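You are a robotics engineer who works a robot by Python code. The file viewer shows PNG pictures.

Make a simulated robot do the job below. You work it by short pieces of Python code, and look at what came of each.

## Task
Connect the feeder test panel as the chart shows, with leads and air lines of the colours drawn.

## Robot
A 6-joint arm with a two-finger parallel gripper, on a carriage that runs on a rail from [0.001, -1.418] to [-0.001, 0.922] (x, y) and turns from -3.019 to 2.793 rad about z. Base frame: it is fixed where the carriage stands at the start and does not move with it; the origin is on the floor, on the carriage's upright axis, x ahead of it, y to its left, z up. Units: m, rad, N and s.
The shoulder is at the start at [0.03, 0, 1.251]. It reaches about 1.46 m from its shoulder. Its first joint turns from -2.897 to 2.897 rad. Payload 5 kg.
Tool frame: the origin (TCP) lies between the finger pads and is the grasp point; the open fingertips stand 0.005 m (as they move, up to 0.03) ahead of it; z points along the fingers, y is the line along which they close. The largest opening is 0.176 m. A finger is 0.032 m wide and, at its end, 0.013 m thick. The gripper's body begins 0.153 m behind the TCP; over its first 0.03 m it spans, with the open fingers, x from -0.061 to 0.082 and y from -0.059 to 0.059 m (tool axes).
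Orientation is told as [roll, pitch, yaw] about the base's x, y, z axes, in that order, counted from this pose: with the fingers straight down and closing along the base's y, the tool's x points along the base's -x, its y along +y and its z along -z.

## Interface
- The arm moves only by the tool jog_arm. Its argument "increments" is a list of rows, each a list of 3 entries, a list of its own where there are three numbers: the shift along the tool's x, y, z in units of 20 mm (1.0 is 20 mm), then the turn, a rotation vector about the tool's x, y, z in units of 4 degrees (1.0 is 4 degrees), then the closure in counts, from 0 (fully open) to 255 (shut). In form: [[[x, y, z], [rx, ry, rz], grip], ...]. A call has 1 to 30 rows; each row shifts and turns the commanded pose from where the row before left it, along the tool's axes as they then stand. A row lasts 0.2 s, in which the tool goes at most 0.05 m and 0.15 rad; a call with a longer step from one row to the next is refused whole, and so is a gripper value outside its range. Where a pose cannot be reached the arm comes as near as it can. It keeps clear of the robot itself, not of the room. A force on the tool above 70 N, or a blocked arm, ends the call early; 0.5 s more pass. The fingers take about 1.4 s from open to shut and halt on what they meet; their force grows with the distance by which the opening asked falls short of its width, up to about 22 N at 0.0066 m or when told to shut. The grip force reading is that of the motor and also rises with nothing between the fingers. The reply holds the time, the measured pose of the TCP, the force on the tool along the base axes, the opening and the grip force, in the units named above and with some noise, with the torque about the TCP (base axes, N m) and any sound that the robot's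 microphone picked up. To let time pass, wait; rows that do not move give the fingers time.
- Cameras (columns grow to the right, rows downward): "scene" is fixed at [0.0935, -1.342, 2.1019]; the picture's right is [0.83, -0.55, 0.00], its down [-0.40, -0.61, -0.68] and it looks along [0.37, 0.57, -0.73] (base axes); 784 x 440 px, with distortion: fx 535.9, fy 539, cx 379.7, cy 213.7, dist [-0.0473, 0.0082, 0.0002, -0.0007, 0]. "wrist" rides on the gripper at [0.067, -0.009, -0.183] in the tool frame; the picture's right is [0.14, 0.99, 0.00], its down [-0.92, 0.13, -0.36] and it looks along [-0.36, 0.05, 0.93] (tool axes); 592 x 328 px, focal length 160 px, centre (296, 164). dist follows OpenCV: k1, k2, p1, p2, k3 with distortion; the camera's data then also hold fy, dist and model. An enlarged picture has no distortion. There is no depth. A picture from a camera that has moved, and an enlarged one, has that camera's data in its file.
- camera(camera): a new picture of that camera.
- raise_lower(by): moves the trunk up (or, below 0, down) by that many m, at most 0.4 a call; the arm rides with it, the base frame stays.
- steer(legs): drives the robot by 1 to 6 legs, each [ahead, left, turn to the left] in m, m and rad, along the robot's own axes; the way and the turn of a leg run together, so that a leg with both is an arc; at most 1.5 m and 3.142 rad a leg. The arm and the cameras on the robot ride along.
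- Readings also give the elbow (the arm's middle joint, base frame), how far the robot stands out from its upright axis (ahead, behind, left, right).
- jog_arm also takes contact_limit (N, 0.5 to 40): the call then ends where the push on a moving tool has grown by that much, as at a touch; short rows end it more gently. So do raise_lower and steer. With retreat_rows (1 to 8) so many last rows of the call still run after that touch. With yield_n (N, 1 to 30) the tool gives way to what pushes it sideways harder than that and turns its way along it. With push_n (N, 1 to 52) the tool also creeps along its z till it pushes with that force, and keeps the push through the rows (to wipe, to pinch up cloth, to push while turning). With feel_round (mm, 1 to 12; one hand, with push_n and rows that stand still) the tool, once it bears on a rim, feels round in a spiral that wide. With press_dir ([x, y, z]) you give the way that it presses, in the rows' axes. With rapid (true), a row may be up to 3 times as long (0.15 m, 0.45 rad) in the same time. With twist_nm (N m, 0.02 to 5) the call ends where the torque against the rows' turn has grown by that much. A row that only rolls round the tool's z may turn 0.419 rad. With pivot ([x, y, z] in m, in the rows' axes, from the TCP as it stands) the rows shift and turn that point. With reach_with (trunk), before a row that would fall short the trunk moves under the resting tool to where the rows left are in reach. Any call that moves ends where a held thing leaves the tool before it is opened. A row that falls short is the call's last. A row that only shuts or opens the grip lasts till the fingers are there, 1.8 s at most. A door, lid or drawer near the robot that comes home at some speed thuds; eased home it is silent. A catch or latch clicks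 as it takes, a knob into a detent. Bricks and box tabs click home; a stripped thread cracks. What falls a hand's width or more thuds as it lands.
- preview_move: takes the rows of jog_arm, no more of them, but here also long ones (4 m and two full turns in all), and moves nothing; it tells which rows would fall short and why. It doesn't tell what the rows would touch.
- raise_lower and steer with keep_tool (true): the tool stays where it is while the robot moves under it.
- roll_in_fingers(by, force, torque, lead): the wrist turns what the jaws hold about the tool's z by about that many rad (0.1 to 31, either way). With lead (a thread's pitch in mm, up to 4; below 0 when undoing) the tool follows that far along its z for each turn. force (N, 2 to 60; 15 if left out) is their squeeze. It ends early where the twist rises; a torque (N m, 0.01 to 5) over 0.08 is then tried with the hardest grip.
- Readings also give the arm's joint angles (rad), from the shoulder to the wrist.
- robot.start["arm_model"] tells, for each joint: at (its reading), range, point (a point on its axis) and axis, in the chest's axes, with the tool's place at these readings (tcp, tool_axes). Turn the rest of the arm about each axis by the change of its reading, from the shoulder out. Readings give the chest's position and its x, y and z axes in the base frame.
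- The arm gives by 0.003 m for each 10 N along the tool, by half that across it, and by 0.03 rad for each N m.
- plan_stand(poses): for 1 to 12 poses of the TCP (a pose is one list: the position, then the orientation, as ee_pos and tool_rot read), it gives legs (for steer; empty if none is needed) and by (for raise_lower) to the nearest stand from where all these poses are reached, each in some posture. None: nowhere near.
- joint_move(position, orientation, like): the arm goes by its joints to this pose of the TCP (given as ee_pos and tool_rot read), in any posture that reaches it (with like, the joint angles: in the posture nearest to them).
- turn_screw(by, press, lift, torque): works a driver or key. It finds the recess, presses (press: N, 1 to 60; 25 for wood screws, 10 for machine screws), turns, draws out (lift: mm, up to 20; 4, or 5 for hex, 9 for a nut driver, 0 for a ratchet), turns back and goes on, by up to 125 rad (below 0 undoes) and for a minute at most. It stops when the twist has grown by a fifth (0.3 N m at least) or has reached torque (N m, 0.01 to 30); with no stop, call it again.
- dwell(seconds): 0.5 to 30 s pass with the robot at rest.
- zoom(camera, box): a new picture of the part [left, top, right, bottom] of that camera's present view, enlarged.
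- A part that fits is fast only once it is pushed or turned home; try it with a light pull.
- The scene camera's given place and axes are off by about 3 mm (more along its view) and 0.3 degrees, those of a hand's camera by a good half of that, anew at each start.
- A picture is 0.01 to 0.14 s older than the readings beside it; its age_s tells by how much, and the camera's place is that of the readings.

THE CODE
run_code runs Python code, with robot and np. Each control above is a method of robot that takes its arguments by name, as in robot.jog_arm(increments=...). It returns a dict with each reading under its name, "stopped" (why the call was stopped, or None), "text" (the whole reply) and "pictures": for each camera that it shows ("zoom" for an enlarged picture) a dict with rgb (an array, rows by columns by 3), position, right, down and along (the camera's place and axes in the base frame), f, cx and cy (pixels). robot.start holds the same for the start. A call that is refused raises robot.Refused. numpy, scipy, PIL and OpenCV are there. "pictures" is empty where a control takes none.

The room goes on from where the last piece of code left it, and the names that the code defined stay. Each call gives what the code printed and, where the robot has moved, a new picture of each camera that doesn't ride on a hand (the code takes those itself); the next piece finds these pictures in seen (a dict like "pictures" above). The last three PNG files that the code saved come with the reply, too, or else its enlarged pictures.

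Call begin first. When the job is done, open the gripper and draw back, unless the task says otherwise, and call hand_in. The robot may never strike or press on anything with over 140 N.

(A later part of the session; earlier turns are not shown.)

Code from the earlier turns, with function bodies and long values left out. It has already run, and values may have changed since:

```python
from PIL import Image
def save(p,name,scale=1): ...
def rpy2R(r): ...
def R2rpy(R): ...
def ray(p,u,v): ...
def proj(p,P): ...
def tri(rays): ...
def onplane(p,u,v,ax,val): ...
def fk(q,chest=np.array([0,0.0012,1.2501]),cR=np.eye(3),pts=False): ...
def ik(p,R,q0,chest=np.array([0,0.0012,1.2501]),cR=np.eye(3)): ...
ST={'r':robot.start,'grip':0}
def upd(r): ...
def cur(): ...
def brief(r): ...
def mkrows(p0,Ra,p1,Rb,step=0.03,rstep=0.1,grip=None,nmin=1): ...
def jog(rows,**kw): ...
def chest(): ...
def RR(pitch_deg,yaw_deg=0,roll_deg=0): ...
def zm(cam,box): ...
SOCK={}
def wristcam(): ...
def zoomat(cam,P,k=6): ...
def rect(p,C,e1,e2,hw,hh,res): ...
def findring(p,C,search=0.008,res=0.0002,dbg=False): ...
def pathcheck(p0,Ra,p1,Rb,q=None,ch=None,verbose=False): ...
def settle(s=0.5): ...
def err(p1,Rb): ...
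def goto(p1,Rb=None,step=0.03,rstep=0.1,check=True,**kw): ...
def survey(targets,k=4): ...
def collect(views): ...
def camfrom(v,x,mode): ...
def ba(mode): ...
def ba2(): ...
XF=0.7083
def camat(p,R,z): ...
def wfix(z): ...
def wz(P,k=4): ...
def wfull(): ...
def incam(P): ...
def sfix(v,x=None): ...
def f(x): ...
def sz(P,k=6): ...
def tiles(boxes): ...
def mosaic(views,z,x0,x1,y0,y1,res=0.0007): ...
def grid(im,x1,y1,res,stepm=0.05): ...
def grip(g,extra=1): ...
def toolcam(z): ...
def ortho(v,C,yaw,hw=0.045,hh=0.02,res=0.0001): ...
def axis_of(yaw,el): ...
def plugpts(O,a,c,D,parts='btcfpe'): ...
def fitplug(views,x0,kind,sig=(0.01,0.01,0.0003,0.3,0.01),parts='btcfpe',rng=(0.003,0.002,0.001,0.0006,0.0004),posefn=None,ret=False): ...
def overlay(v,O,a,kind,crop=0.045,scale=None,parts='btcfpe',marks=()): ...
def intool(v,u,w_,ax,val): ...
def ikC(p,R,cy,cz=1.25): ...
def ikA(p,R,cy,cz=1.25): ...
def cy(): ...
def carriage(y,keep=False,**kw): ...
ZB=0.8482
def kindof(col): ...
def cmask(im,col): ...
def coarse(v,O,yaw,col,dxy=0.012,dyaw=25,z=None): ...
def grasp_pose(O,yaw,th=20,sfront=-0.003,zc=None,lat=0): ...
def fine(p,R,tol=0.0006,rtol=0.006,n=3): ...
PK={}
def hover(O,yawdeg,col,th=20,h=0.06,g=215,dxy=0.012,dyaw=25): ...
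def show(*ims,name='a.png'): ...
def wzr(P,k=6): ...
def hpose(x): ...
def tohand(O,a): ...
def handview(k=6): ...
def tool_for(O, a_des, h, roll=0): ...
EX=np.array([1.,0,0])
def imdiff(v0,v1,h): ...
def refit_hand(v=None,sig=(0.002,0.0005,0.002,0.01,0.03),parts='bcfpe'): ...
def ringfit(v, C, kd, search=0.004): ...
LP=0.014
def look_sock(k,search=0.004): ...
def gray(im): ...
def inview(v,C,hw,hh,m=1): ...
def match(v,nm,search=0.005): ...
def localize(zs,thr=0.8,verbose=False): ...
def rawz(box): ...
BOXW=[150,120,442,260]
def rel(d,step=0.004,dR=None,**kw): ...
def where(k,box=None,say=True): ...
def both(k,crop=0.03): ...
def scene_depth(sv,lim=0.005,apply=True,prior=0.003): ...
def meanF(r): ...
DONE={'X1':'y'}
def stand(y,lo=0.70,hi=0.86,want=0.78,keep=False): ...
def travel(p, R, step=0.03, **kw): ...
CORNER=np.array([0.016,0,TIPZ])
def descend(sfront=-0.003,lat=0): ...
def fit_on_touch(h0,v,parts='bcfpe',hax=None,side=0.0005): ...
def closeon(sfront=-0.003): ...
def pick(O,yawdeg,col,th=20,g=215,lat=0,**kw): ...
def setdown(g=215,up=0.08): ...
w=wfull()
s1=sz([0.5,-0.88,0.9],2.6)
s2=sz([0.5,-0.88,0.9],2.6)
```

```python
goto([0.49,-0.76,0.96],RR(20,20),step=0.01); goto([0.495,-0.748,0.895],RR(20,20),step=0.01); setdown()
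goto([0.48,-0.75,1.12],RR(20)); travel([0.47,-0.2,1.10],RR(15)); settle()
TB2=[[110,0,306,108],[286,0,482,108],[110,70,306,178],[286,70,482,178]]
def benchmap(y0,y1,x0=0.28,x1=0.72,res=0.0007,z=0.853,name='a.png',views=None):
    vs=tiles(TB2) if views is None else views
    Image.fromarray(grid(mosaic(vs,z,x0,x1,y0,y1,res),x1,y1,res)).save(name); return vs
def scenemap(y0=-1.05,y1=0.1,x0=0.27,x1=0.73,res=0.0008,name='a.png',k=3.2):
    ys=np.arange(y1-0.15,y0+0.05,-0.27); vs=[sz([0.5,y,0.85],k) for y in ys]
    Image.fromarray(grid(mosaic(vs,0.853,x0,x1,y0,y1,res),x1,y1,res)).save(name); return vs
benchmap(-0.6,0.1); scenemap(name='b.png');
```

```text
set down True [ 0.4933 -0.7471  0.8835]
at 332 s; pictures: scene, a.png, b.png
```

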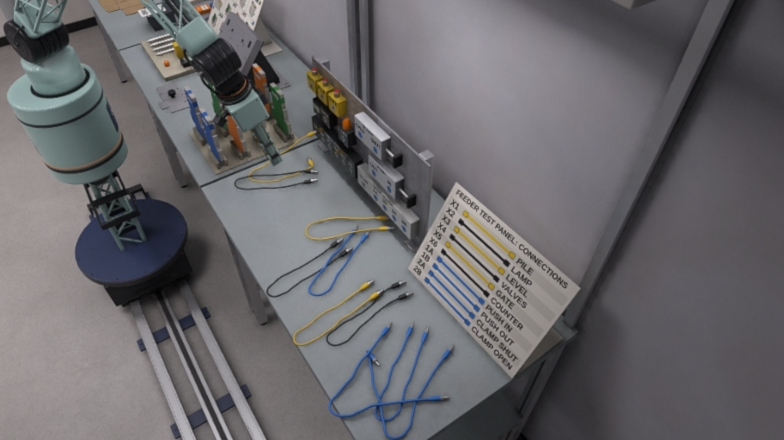

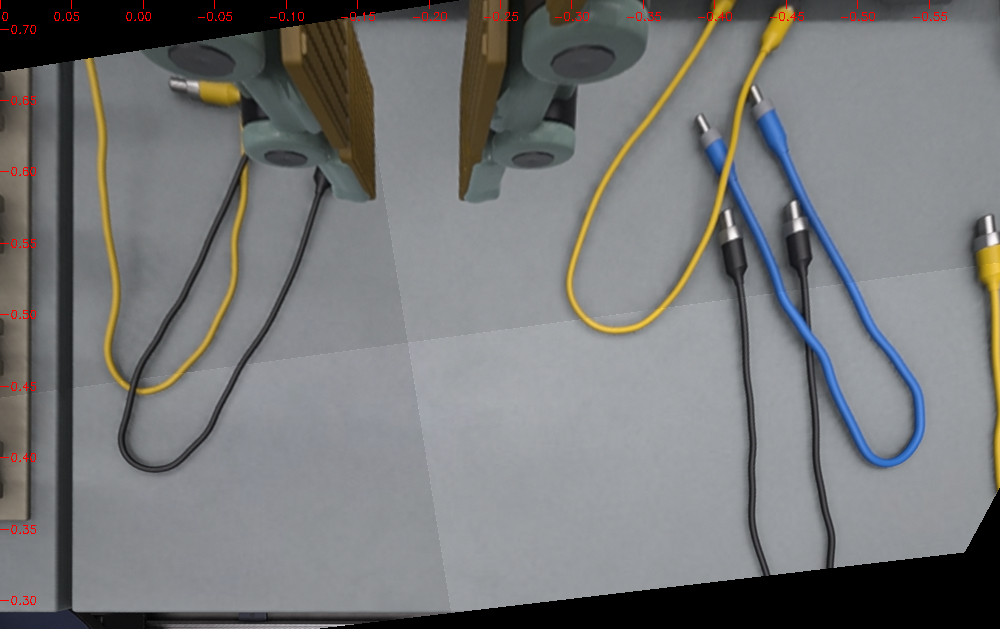

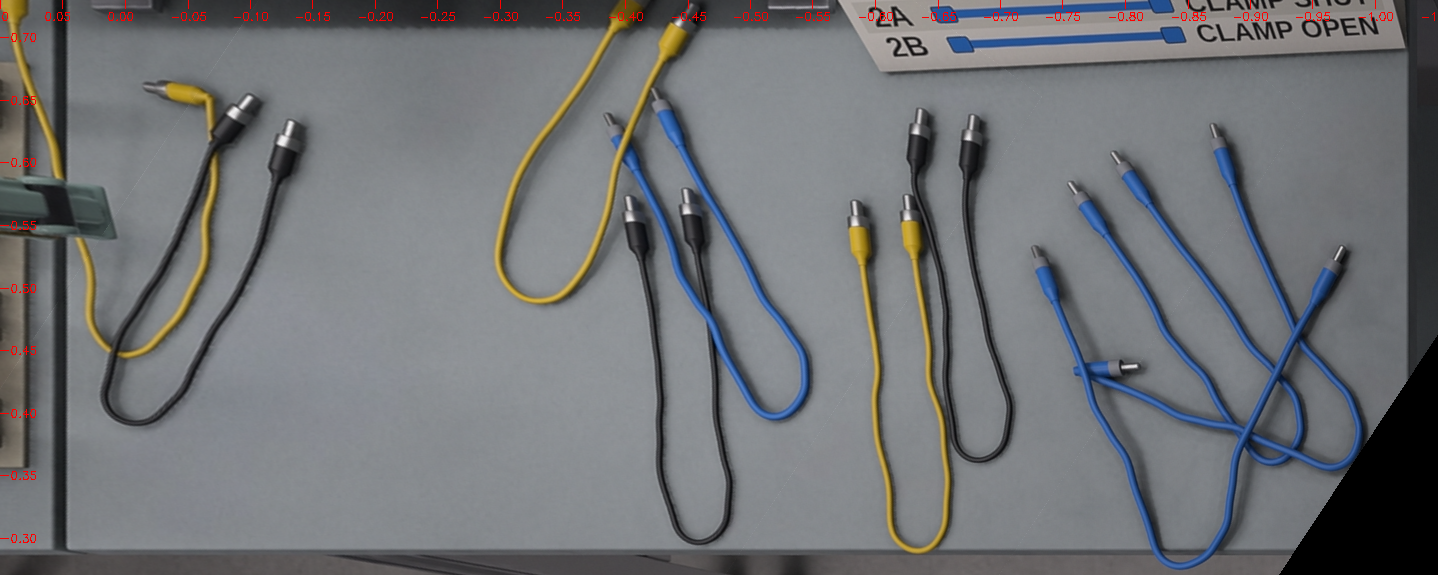

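```python
def slipcheck(apply_over=0.0004):
    v=handview(); h0=PK['h']; o,b=hpose(h0); n=np.cross([0,1,0],b); c=o-b*0.02
    def pf(y):
        _,b2=hpose(np.r_[0,0,0,h0[3]+y[2],h0[4]+y[3]]); return c+b*y[0]+np.array([0,1,0])*y[1]+b2*0.02,b2
    y,q=fitplug([v],np.zeros(4),PK['kd'],sig=(0.002,0.0005,0.01,0.012),posefn=pf,parts='cfpe',rng=(0.002,0.001,0.0006,0.0004))
    O,a=pf(y); dt=(O+a*LP)-(o+b*LP)
    print('slip: along',round(y[0]*1000,2),'lat',round(y[1]*1000,2),'ang',np.degrees(y[2:]).round(1),'tip',(dt*1000).round(2),q)
    if np.linalg.norm(dt)>apply_over and q['rms']<0.2: PK['h']=np.r_[O,h0[3]+y[2],h0[4]+y[3]]
    return overlay(v,*hpose(PK['h']),PK['kd'],crop=0.035,parts='cfpe')
def stage(k,gap=0.035,lift=0.04,via=None,step=0.015):
    tp,tR=tool_for(SOCK[k]-EX*(LP+gap),EX,PK['h'])
    p,R=cur()
    if lift: rel([0,0,lift],step=0.008)
    for pt in (via or []): goto(pt[0],pt[1],step=step)
    off=cy()-tp[1]
    if not(0.66<=off<=0.88): carriage(tp[1]+0.78,keep=False)
    goto(tp-EX*0.02+[0,0,0.005],tR,step=step); goto(tp,tR,step=0.008); settle()
    if np.linalg.norm(err(tp,tR)[1])>0.005: rel([0,0,0],dR=tR@cur()[1].T); settle()
    return align(k)
def align(k,usescene=True):
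    e,ax,info=where(k)
    if info['n']<3: print('poor localisation',info); show(wfull()['rgb']); return False
    if e[0]<-0.013: rel([-e[0]-0.012,-e[1],-e[2]]); settle()
    im0=slipcheck()
    e,ax,info=where(k); rel([-e[0]-0.005,-e[1],-e[2]],step=0.003); settle()
    e,ax,info=where(k); a,b=both(k); scene_depth(PK['last'][1],apply=False)
    PK['e']=e; show(im0,a,b); return True
pick([0.623,-0.133],-14,'k'); Image.open('a.png').save('b.png')
stage('VALVES')
```

```text
plug [ 0.619  -0.1351  0.8551] yaw -16.6 el 0.0 score 0.83 {'rms': 0.09525720209949505, 'n': 68, 'N': 69}
refit [ 0.6202 -0.1332  0.8545] [-16.5   0.1] {'rms': 0.08354656520382936, 'n': 64, 'N': 69}
down True [-0.7 -1.7  1.5] [0.19, 0.0, 0.14]
open: front corner -1.9 lateral -0.5 side 0.5 {'rms': 0.11670272066619942, 'n': 56, 'N': 63}
closed 0.014 21.6 [-0.39, -0.15, 0.31]
in hand [-0.0166  0.0004  0.0348] [-1.2 20.2] front corner -2.6 {'rms': 0.0630294567944586, 'n': 44, 'N': 45}
VALVES tip-sock mm [-35.45   0.05  -1.15] axis [2. 0.] n=12 rms=0.03 d=[ 0.12  0.28 -0.15]
slip: along 0.04 lat -0.13 ang [0.1 0.2] tip [ 0.   -0.06  0.13] {'rms': 0.09891952354290723, 'n': 39, 'N': 45}
VALVES tip-sock mm [-11.97  -0.17  -0.7 ] axis [ 2. -1.] n=14 rms=0.02 d=[ 0.73  0.54 -0.07]
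VALVES tip-sock mm [-4.77  0.14  0.38] axis [ 2. -1.] n=14 rms=0.03 d=[-0.17  0.77  0.01]
depth fix mm 1.2 per edge [np.float64(-0.2), np.float64(2.3), np.float64(-3.3)] score [2.9 4.9 1.8]
at 356 s; pictures: scene, b.png, a.png
```

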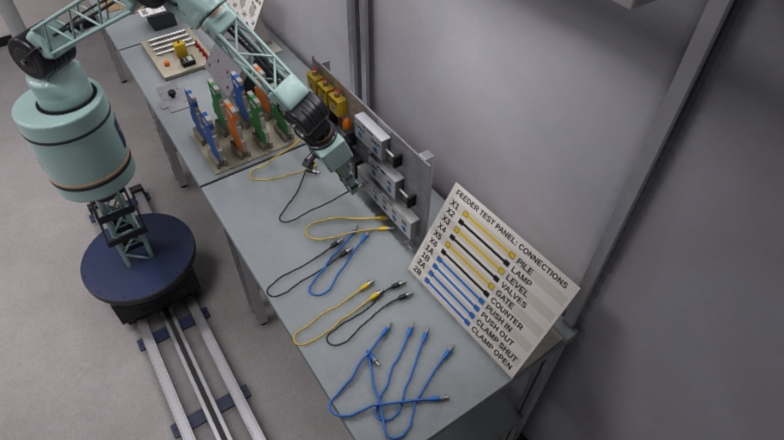

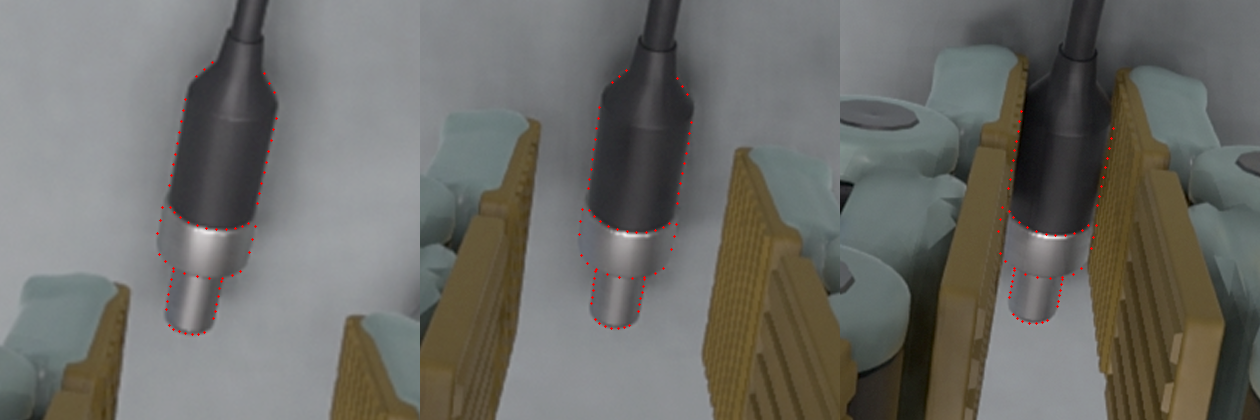

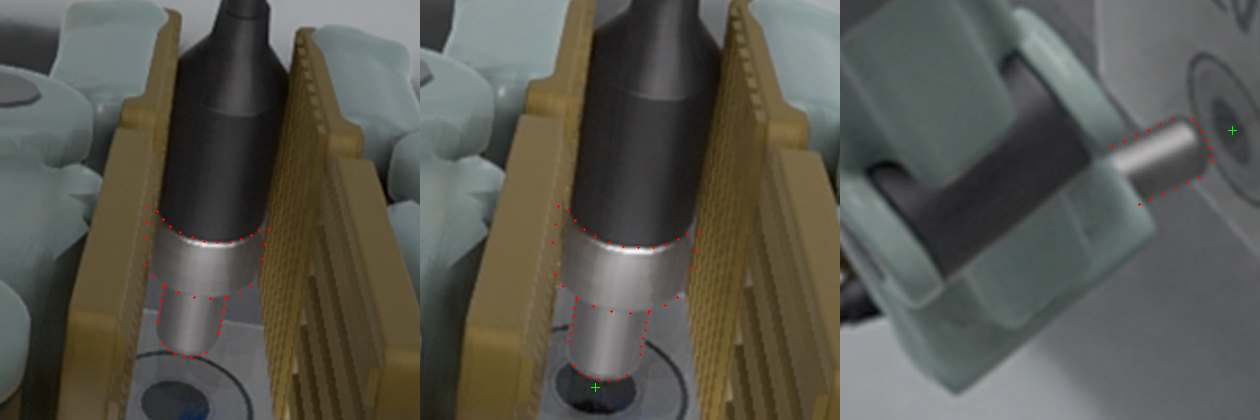

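```python
def heard(r): return [l for l in r['text'].split('\n') if l.startswith('heard')]
def push(k,fmax=24):
    e=PK['e']; snd=[]
    rel([-e[0]-0.002,-e[1],-e[2]],step=0.002); settle(); e,ax,info=where(k)
    if np.hypot(e[1],e[2])>0.00045: rel([0,-e[1]*0.8,-e[2]*0.8]); settle(); e,ax,info=where(k)
    r=rel([-e[0]+0.006,0,0],step=0.001,contact_limit=7); snd+=heard(r); r2=settle(); e,ax,info=where(k); print('first push',bool(r['stopped']),r2['mean force'],snd)
    if e[0]<0.003:
        print('NOT IN THE HOLE'); PK['e']=e; show(*both(k)); return False
    F=meanF(r2); log=[]
    for i in range(10):
        r=rel([0.003,0,0],step=0.001); snd+=heard(r); r2=settle(); snd+=heard(r2); F=meanF(r2); log.append(F.round(1).tolist())
        if (snd and F[0]<-12) or F[0]<-fmax: break
    e,ax,info=where(k); print('forces',log,snd); PK['e']=e; PK['F']=F
    return bool(snd) and e[0]>0.012
def release(k,g=221,pull=2.0):
    F=meanF(settle()); log=[]
    if F[0]<-6: rel([(F[0]+4)*0.0004,0,0],step=0.002)
    for i in range(8):
        F=meanF(settle()); log.append(F[0].round(1))
        if F[0]>pull: break
        rel([-0.0015,0,0],step=0.001)
    e,ax,info=where(k); print('pull test',[float(a) for a in log])
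    if e[0]<0.0125 or F[0]<=pull: print('PULL TEST DOUBTFUL'); return False
    rel([F[0]*0.0004,0,0],step=0.001); grip(g)
    p,R=cur(); r=rel(-R[:,2]*0.035+[-0.004,0,0],step=0.006,contact_limit=5)
    if r['stopped']: brief(r)
    rel([-0.03,0,0.05],step=0.012); settle()
    return verify(k,PK['col'])
def verify(k,col,showit=True):
    z=rawz(BOXW); pv,Rv,info=localize([z]); kd=kindof(col)
    z=zoomat('wrist',SOCK[k]-EX*0.012,6); z['f0']=z['f']; v=camat(pv,Rv,z)
    x,q=fitplug([v],np.r_[SOCK[k],0,0],kd,sig=(0.003,0.0005,0.0002,0.05,0.02),parts='btc')
    print(k,'seat mm',((x[:3]-SOCK[k])*1000).round(1),np.degrees(x[3:]).round(1),q,info['n'])
    im=overlay(v,x[:3],axis_of(*x[3:]),kd,parts='btc')
    if showit: show(im,sz([0.55,SOCK[k][1]-0.08,0.92],2.8)['rgb'])
    ok=abs(x[0]-XF)<0.0008
    if ok: DONE[k]=col
    return ok
ok=push('VALVES'); print(ok)
if ok: print(release('VALVES'))
```

```text
VALVES tip-sock mm [-1.95  0.01 -0.98] axis [ 2. -1.] n=13 rms=0.02 d=[ 0.15 -0.47  0.26]
VALVES tip-sock mm [-1.94  0.02 -0.03] axis [ 2. -1.] n=13 rms=0.03 d=[ 0.36 -0.37  0.2 ]
VALVES tip-sock mm [ 4.51 -0.1  -0.32] axis [ 2. -4.] n=14 rms=0.05 d=[ 0.4  -0.07  0.24]
first push False [-3.2, -0.06, 0.11] []
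VALVES tip-sock mm [14.45 -0.09 -0.42] axis [ -1. -12.] n=15 rms=0.03 d=[ 0.27 -0.57  0.4 ]
forces [[-3.8, -1.4, -2.6], [-7.0, -1.8, -2.5], [-11.2, -0.3, -2.0], [-9.2, -0.6, -0.4], [-16.0, -0.4, -0.2]] ['heard: snap']
True
VALVES tip-sock mm [14.45 -0.05 -0.33] axis [-0. -1.] n=15 rms=0.04 d=[ 0.27 -0.48  0.35]
pull test [-2.1, 2.3]
VALVES seat mm [ 0.1 -0.1 -0.1] [ 0.7 -0.2] {'rms': 0.16573792910785937, 'n': 35, 'N': 35} 22
True
at 376 s; pictures: scene, a.png
```

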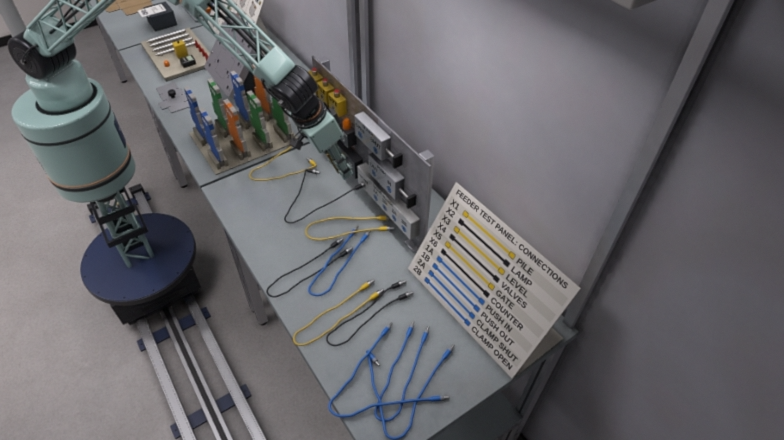

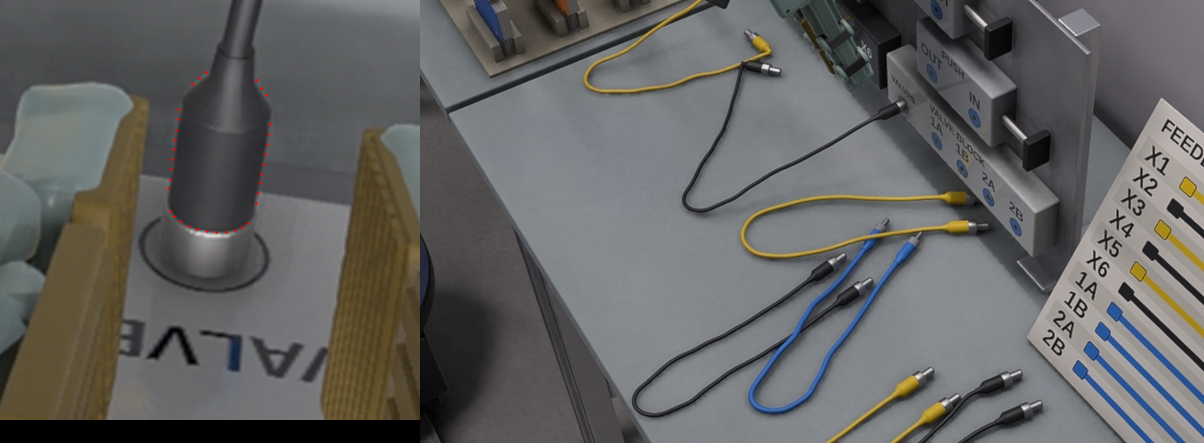

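```python
def localmap(C,half=0.09,res=0.0004,k=6,name='a.png',z=0.854):
    v=sz([C[0],C[1],0.85],k); im=grid(mosaic([v],z,C[0]-half,C[0]+half,C[1]-half*1.4,C[1]+half*1.4,res),C[0]+half,C[1]+half*1.4,res,0.02)
    Image.fromarray(im).save(name); return v
goto([0.56,-0.30,1.12],RR(20)); travel([0.50,-0.10,1.20],RR(20)); settle()
localmap([0.62,-0.08]);
```

```text
at 382 s; pictures: scene, a.png
```

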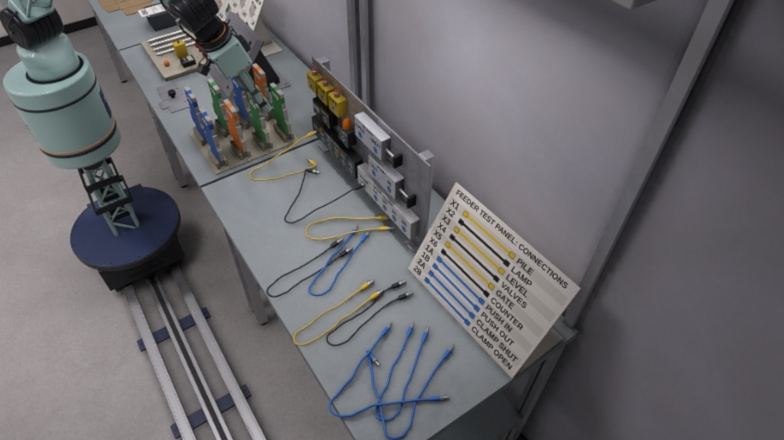

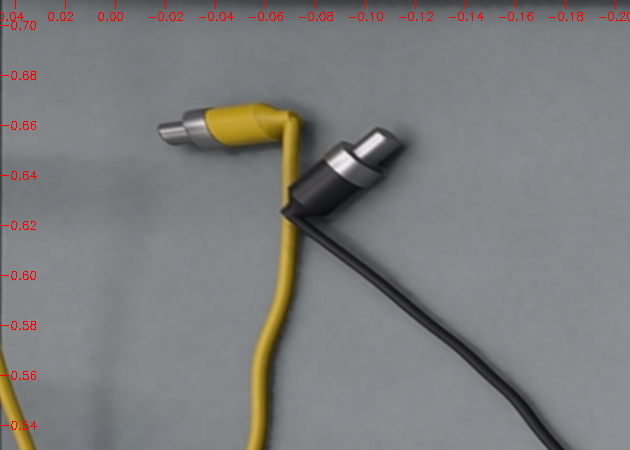

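```python
def cable_pose(P,yawdeg,th=20):
    R=RR(th,yawdeg); c=np.array([P[0],P[1],ZB+0.002])-axis_of(np.radians(yawdeg),0)*0.002
    return c-R@CORNER,R
def grabcable(P,yawdeg,th=20,g=215,h=0.05):
    gp,gR=cable_pose(P,yawdeg,th)
    if ST['grip']!=g: grip(g)
    if cur()[0][2]>gp[2]+0.12: goto(gp+[0,0,0.12],gR)
    goto(gp+[0,0,h],gR,step=0.02); goto(gp+[0,0,0.010],gR,step=0.01,contact_limit=5); settle()
    r=rel([0,0,-0.016],step=0.0015,contact_limit=2.5); settle(); print('touch',bool(r['stopped']),(err(gp,gR)[0]*1000).round(1))
    v0=handview(4); r=grip(255,extra=2); print('closed',r['gripper_width'],r['gripper_force']); v1=handview(4)
    return np.hstack([v0['rgb'],v1['rgb']])
im=grabcable([0.567,-0.143],50)
rel([0,0,0.004]); rel([-0.06,-0.035,0],step=0.005); settle(); grip(215); rel([0,0,0.03],step=0.006); 
goto([0.47,-0.12,1.15],RR(20,20)); settle(); show(im,name='b.png'); localmap([0.58,-0.10],half=0.11);
```

```text
touch True [ 0.9  1.  -0.2]
closed 0.0019 21.4
at 403 s; pictures: scene, b.png, a.png
```

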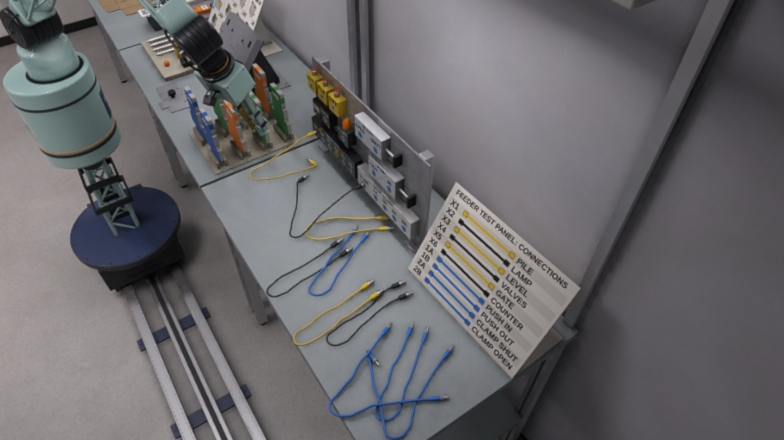

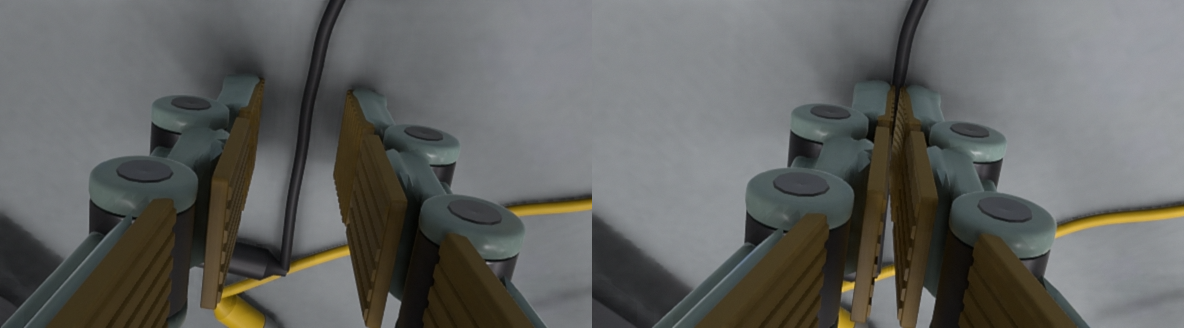

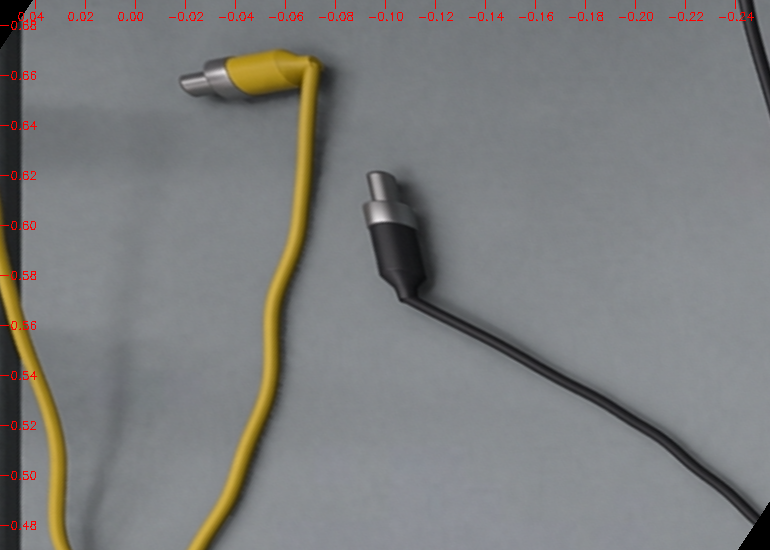

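```python
if pick([0.607,-0.101],9,'k'):
    Image.open('a.png').save('b.png'); stage('X4')
```

```text
plug [ 0.6041 -0.1035  0.855 ] yaw 12.7 el -0.1 score 0.86 {'rms': 0.09459796298110829, 'n': 65, 'N': 69}
refit [ 0.6069 -0.1032  0.8546] [12.8 -0.1] {'rms': 0.08258729474591514, 'n': 63, 'N': 69}
down True [0.5 1.4 2. ] [0.12, -0.38, 0.53]
open: front corner -0.5 lateral -1.1 side 0.1 {'rms': 0.11823549455815288, 'n': 53, 'N': 63}
closed 0.0138 21.3 [0.03, -0.09, 0.03]
in hand [-0.0169  0.0006  0.0349] [-0.1 20.2] front corner -2.9 {'rms': 0.05943098382834551, 'n': 39, 'N': 45}
X4 tip-sock mm [-35.51  -1.29  -1.32] axis [ 0. -1.] n=8 rms=0.06 d=[-0.19 -0.4   0.2 ]
slip: along 0.04 lat -0.05 ang [0.1 0.7] tip [ 0.12 -0.01  0.42] {'rms': 0.11320615058797584, 'n': 45, 'N': 45}
X4 tip-sock mm [-11.09  -0.9    0.59] axis [  0. -15.] n=6 rms=0.06 d=[ 0.04 -0.65 -0.37]
X4 tip-sock mm [-4.8   0.65  0.14] axis [  0. -15.] n=6 rms=0.05 d=[ 1.64  0.9  -0.03]
depth fix mm 0.1 per edge [np.float64(-0.9), np.float64(1.0), np.float64(-2.1)] score [3.4 5.9 3.5]
at 427 s; pictures: scene, b.png, a.png
```

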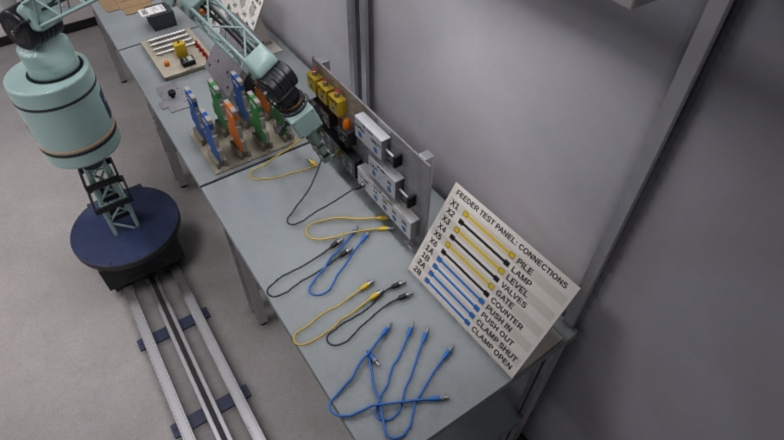

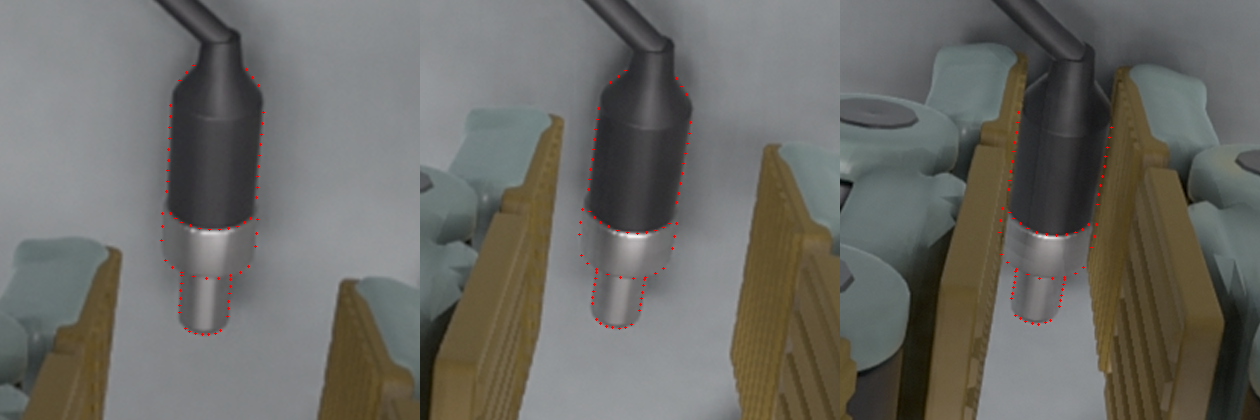

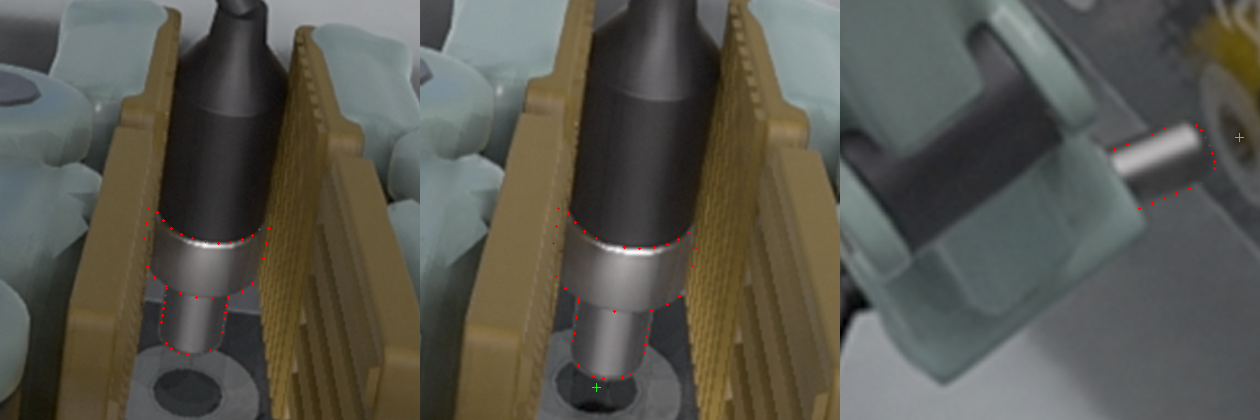

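```python
slipcheck.__defaults__=(0.0008,)
ok=push('X4'); print(ok)
if ok: print(release('X4'))
```

```text
X4 tip-sock mm [-2.54  0.29  0.98] axis [  0. -15.] n=5 rms=0.04 d=[ 0.1  -0.57  0.01]
X4 tip-sock mm [-2.23 -0.03 -0.37] axis [  0. -15.] n=5 rms=0.04 d=[-0.2  -0.88 -0.64]
X4 tip-sock mm [ 5.43  0.03 -0.68] axis [  3. -17.] n=5 rms=0.03 d=[-0.08 -0.27 -0.06]
first push False [-4.58, 1.72, -0.28] []
X4 tip-sock mm [14.53 -0.   -0.82] axis [  2. -24.] n=5 rms=0.03 d=[ 0.02 -0.1   0.58]
forces [[-4.2, 2.6, -0.8], [-7.4, 2.6, -0.8], [-11.7, 2.4, -0.6], [-9.1, 1.9, -0.4], [-12.5, 1.2, -0.7]] ['heard: snap']
True
X4 tip-sock mm [14.55  0.04 -0.66] axis [  2. -10.] n=5 rms=0.04 d=[ 0.05 -0.12  0.47]
pull test [-7.2, -4.1, 1.9, 5.4]
X4 seat mm [ 0.2 -0.1 -0.1] [ 0.2 -0.3] {'rms': 0.1627036633391769, 'n': 35, 'N': 35} 9
True
at 449 s; pictures: scene, a.png
```

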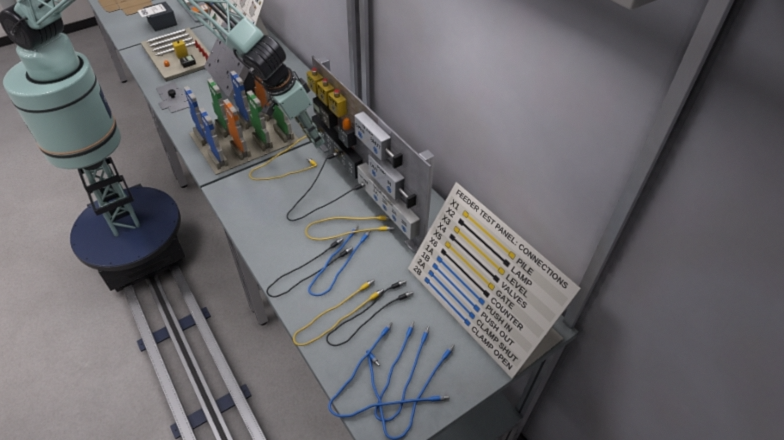

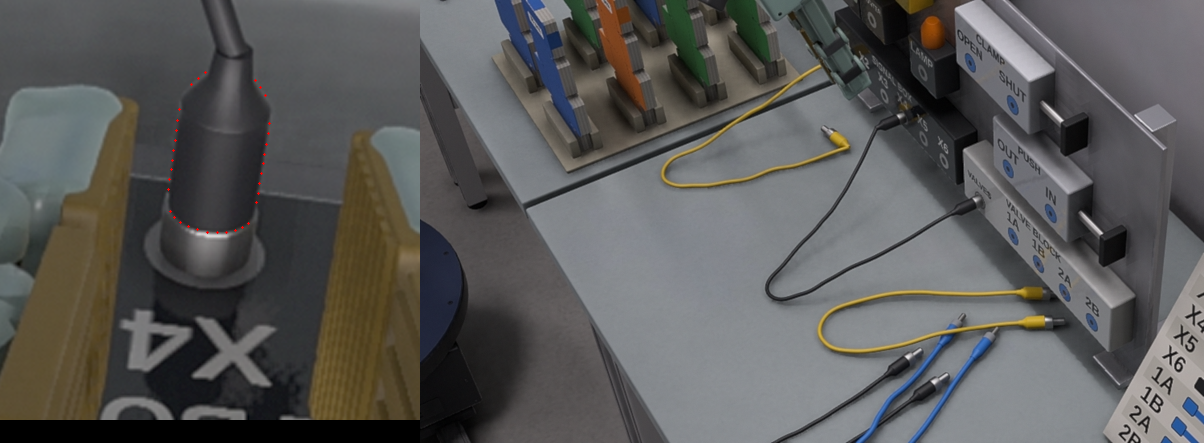

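```python
goto([0.55,-0.10,1.08],RR(20,-5))
im=grabcable([0.60,-0.065],-8)
rel([0,0,0.004]); rel([-0.05,0.0,0.01],step=0.006)
carriage(0.72,keep=True)
goto([0.46,-0.08,0.97],RR(20,-10),step=0.01); s1=sz([0.45,-0.08,0.9],4)
goto([0.37,-0.12,1.02],RR(20,-60),step=0.01,check=False); settle(1); s2=sz([0.45,-0.08,0.9],4); print(ST['r']['joint angles'])
show(s1['rgb'],s2['rgb']); show(wfull()['rgb'],name='b.png')
```

```text
touch True [ 0.1  1.2 -0.2]
closed 0.0013 21.3
[1.196, 0.764, 0.0, 1.752, 0.166, 0.278, -0.3]
at 473 s; pictures: scene, a.png, b.png
```

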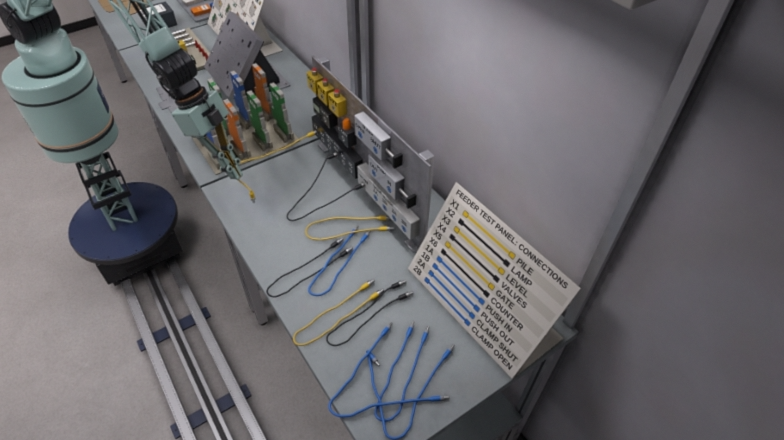

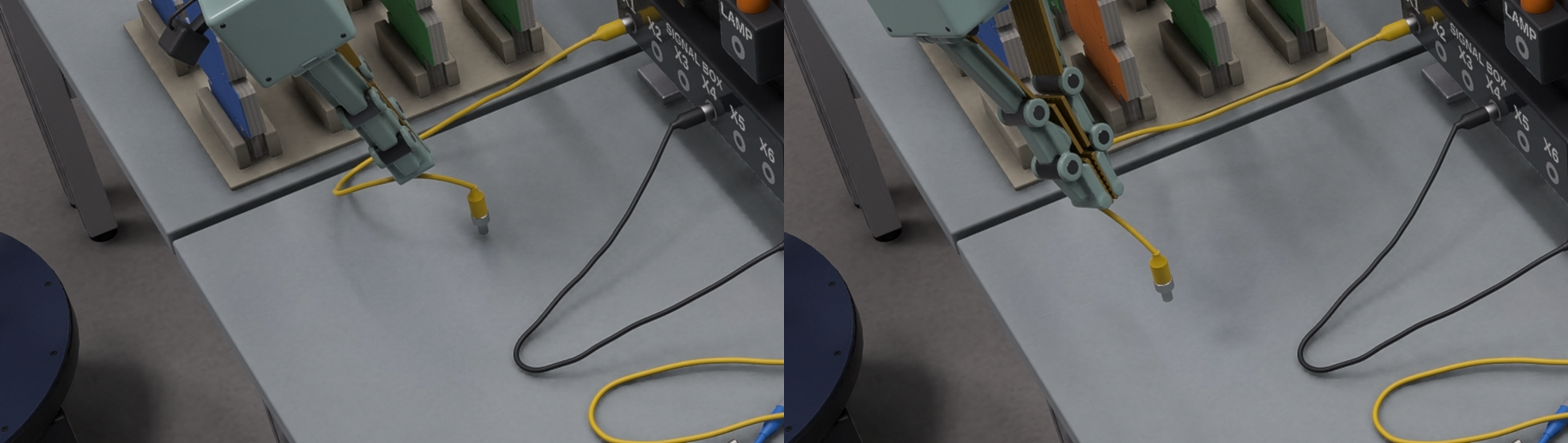

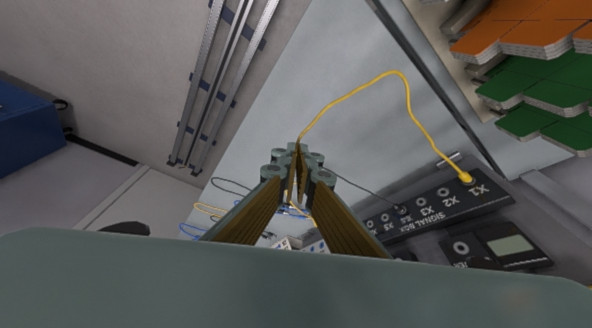

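```python
goto([0.375,-0.145,0.96],RR(20,-55),step=0.008,check=False)
goto([0.345,-0.105,0.893],RR(20,-55),step=0.004,check=False)
setdown(up=0.12); print(ST['r']['joint angles'])
goto([0.42,-0.12,1.15],RR(20,0),check=False); travel([0.50,-0.30,1.25],RR(20)); settle()
scenemap(y0=-0.75,y1=0.1,res=0.0007);
```

```text
set down True [ 0.3445 -0.1053  0.883 ]
[1.236, 0.764, 0.0, 1.815, 0.4, 0.239, -0.656]
at 494 s; pictures: scene, a.png
```

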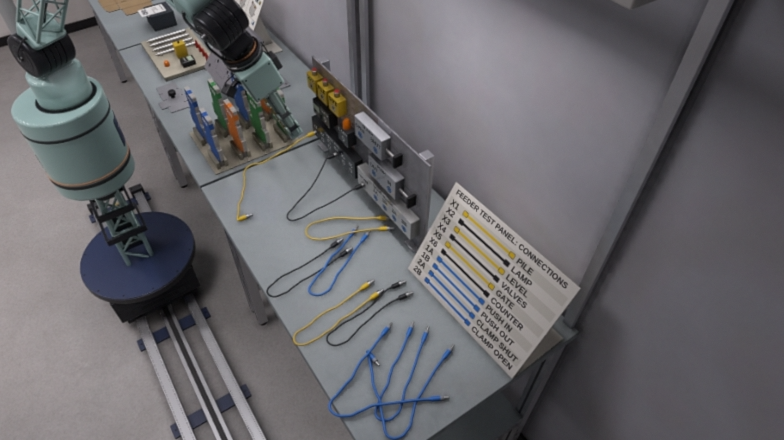

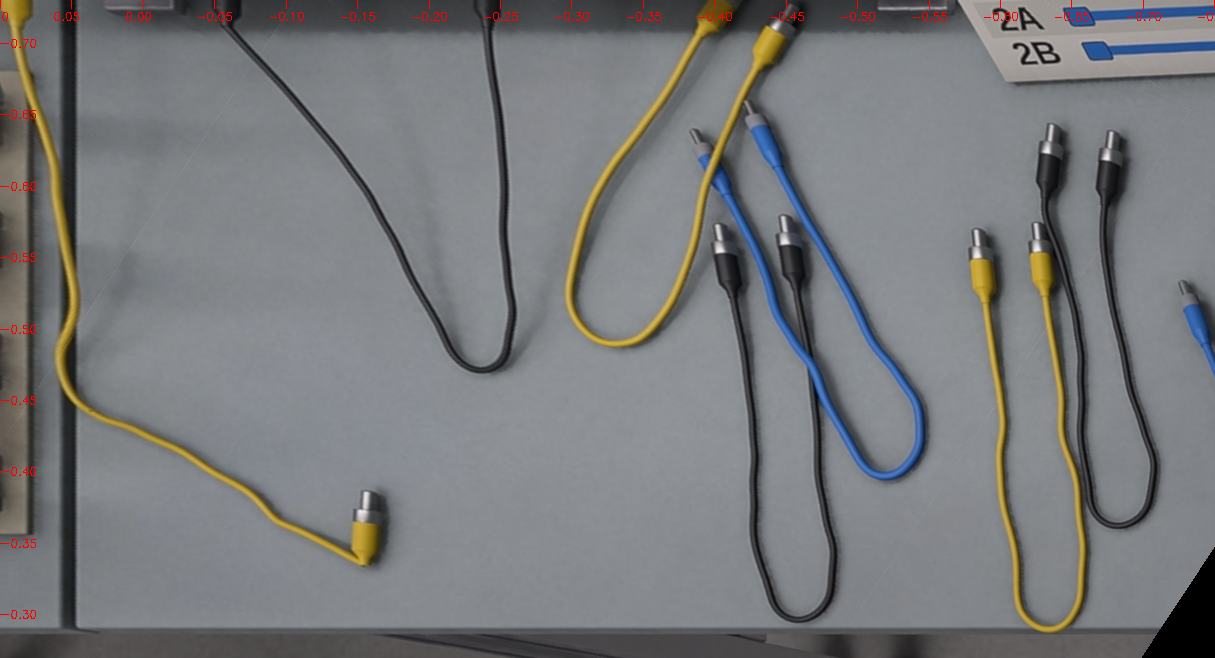

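```python
goto([0.49,-0.33,1.08],RR(20,80))
im=grabcable([0.489,-0.333],85)
rel([0,0,0.012]); rel([-0.08,0.035,0.01],step=0.006); s1=sz([0.5,-0.35,0.85],4.5)
rel([-0.09,0.0,-0.01],step=0.006); settle(); s2=sz([0.5,-0.35,0.85],4.5)
show(s1['rgb'],s2['rgb']); show(im,name='b.png')
```

```text
touch True [-1.  -0.3  1.3]
closed 0.0028 22.0
at 514 s; pictures: scene, a.png, b.png
```

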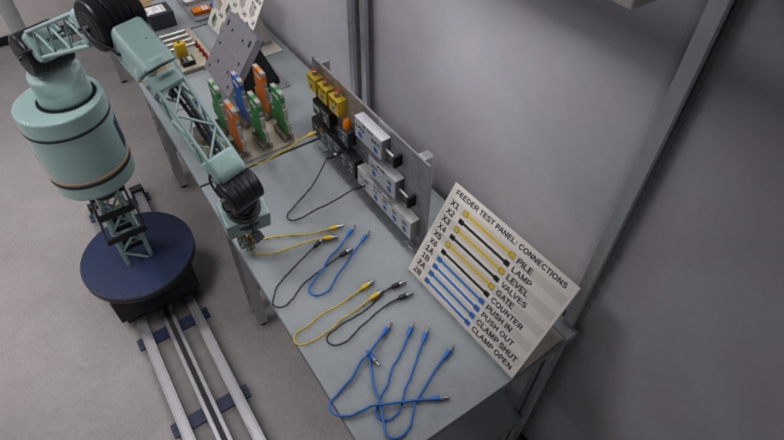

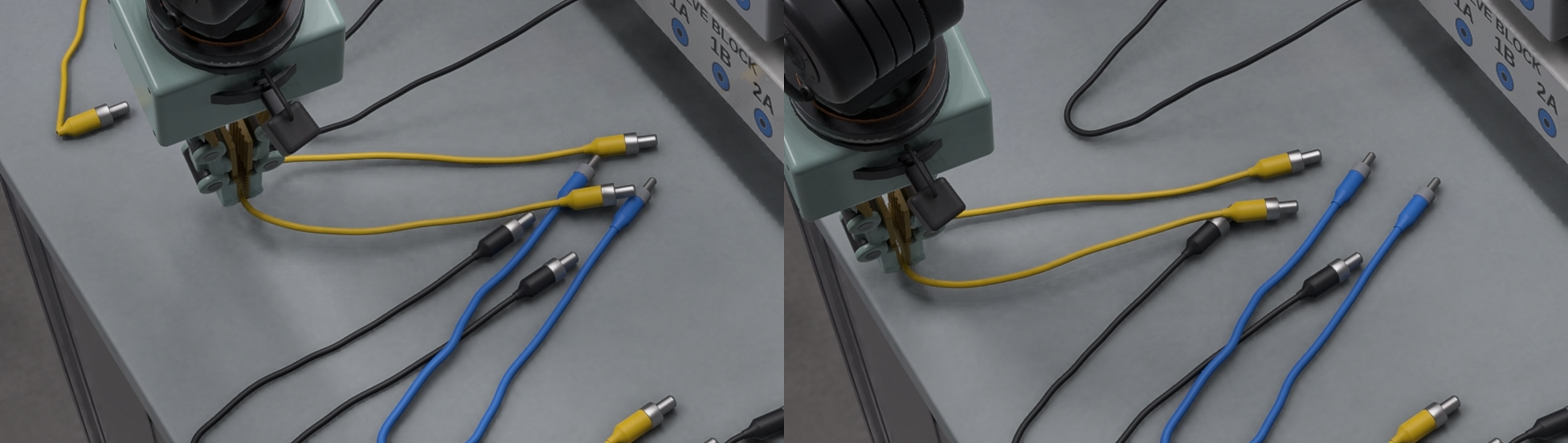

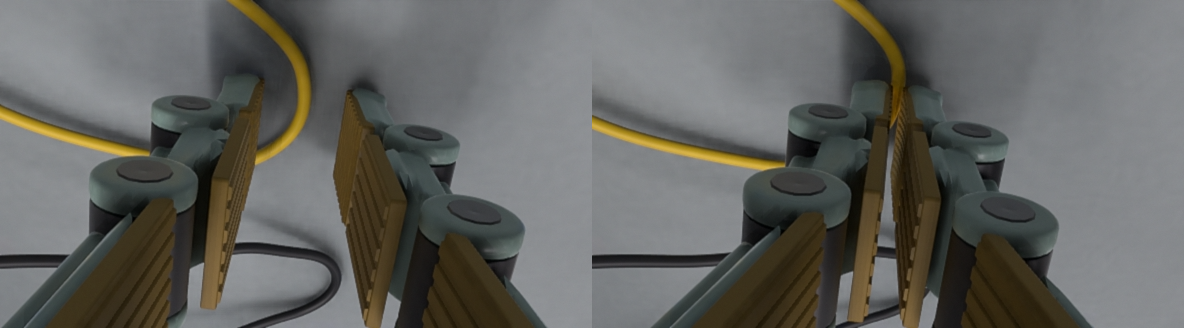

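```python
rel([-0.005,0.02,0],step=0.005); setdown(up=0.15)
goto([0.42,-0.28,1.2],RR(20,0)); settle()
localmap([0.52,-0.38],half=0.15,k=4.5,res=0.0005);
```

```text
set down True [ 0.3144 -0.2756  0.8811]
at 527 s; pictures: scene, a.png
```

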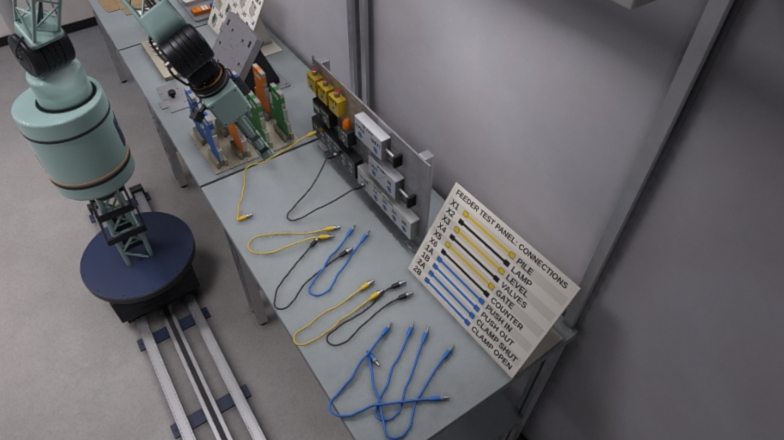

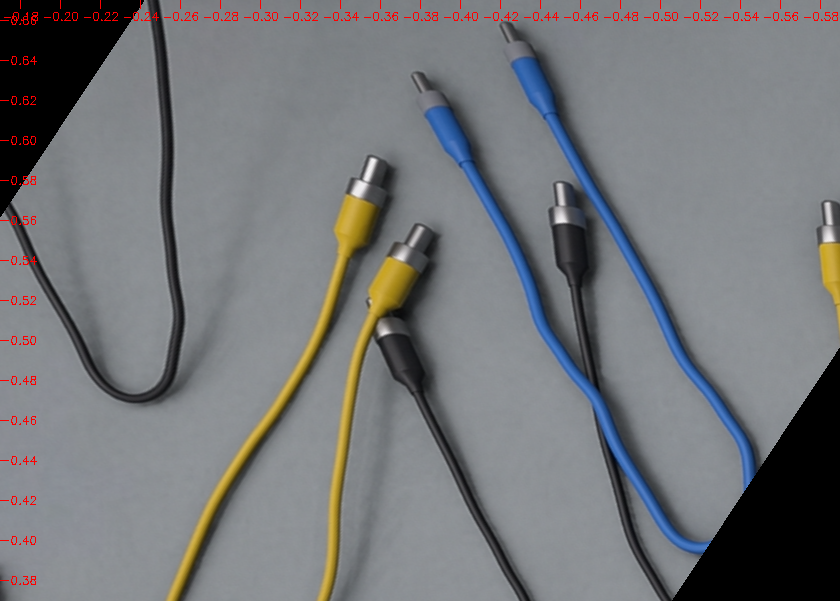

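```python
carriage(0.47)
goto([0.53,-0.34,1.08],RR(20,-20))
pick([0.577,-0.354],-22,'y',g=223,lat=0.002)
```

```text
plug [ 0.5786 -0.3557  0.855 ] yaw -18.8 el 0.1 score 0.92 {'rms': 0.09931446558476711, 'n': 68, 'N': 69}
refit [ 0.5781 -0.3565  0.8548] [-18.7   0.1] {'rms': 0.07531986331402976, 'n': 65, 'N': 69}
down True [ 0.8 -0.7  2.2] [0.06, 0.18, 0.77]
open: front corner -2.4 lateral -2.1 side -0.1 {'rms': 0.04839310068800739, 'n': 56, 'N': 63}
closed 0.0139 21.8 [-0.77, 0.56, 0.33]
in hand [-0.0163  0.0009  0.0345] [ 0.6 19.8] front corner -2.2 {'rms': 0.06903654991578138, 'n': 43, 'N': 45}
at 539 s; pictures: scene, a.png
```

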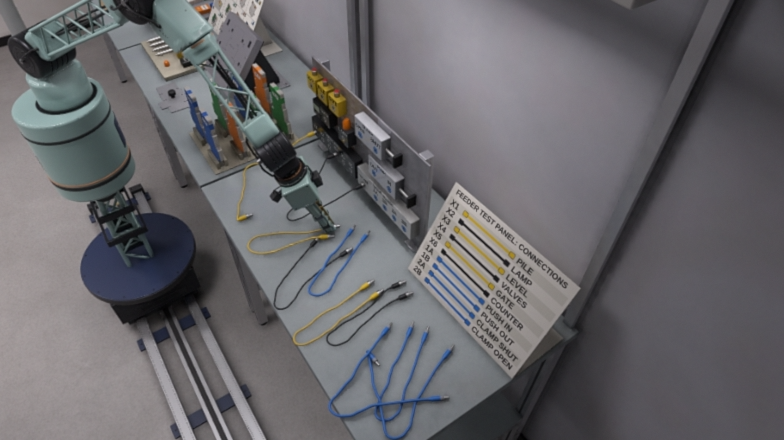

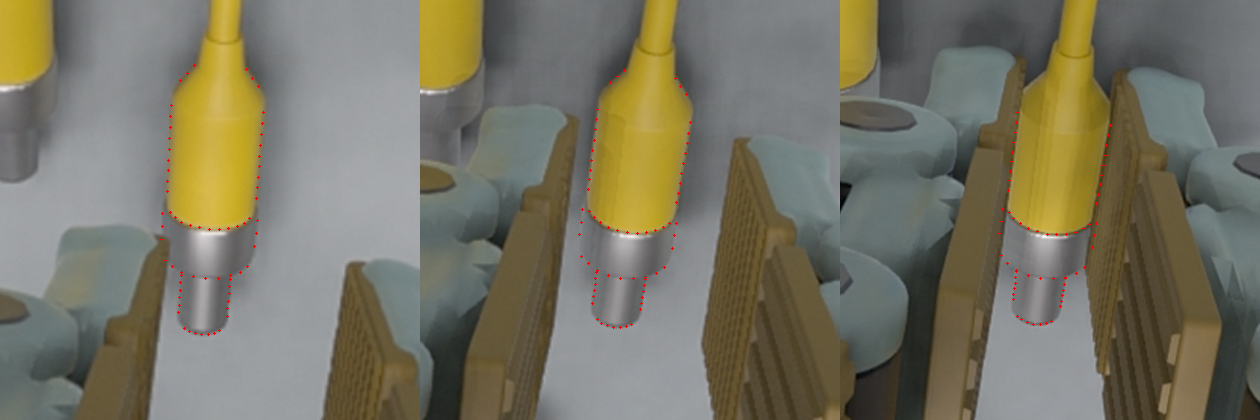

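```python
rel([0,0,0.05],step=0.008); goto([0.53,-0.34,1.2],RR(20,-10),step=0.015); goto([0.52,-0.34,1.46],RR(20,0),step=0.012); goto([0.47,-0.34,1.46],RR(20,0),step=0.006); settle(2)
w=wfix(zm('wrist',[148,0,444,164])); s1=sz([0.42,-0.33,0.95],3); show(s1['rgb'],w['rgb'])
```

```text
at 557 s; pictures: scene, a.png
```

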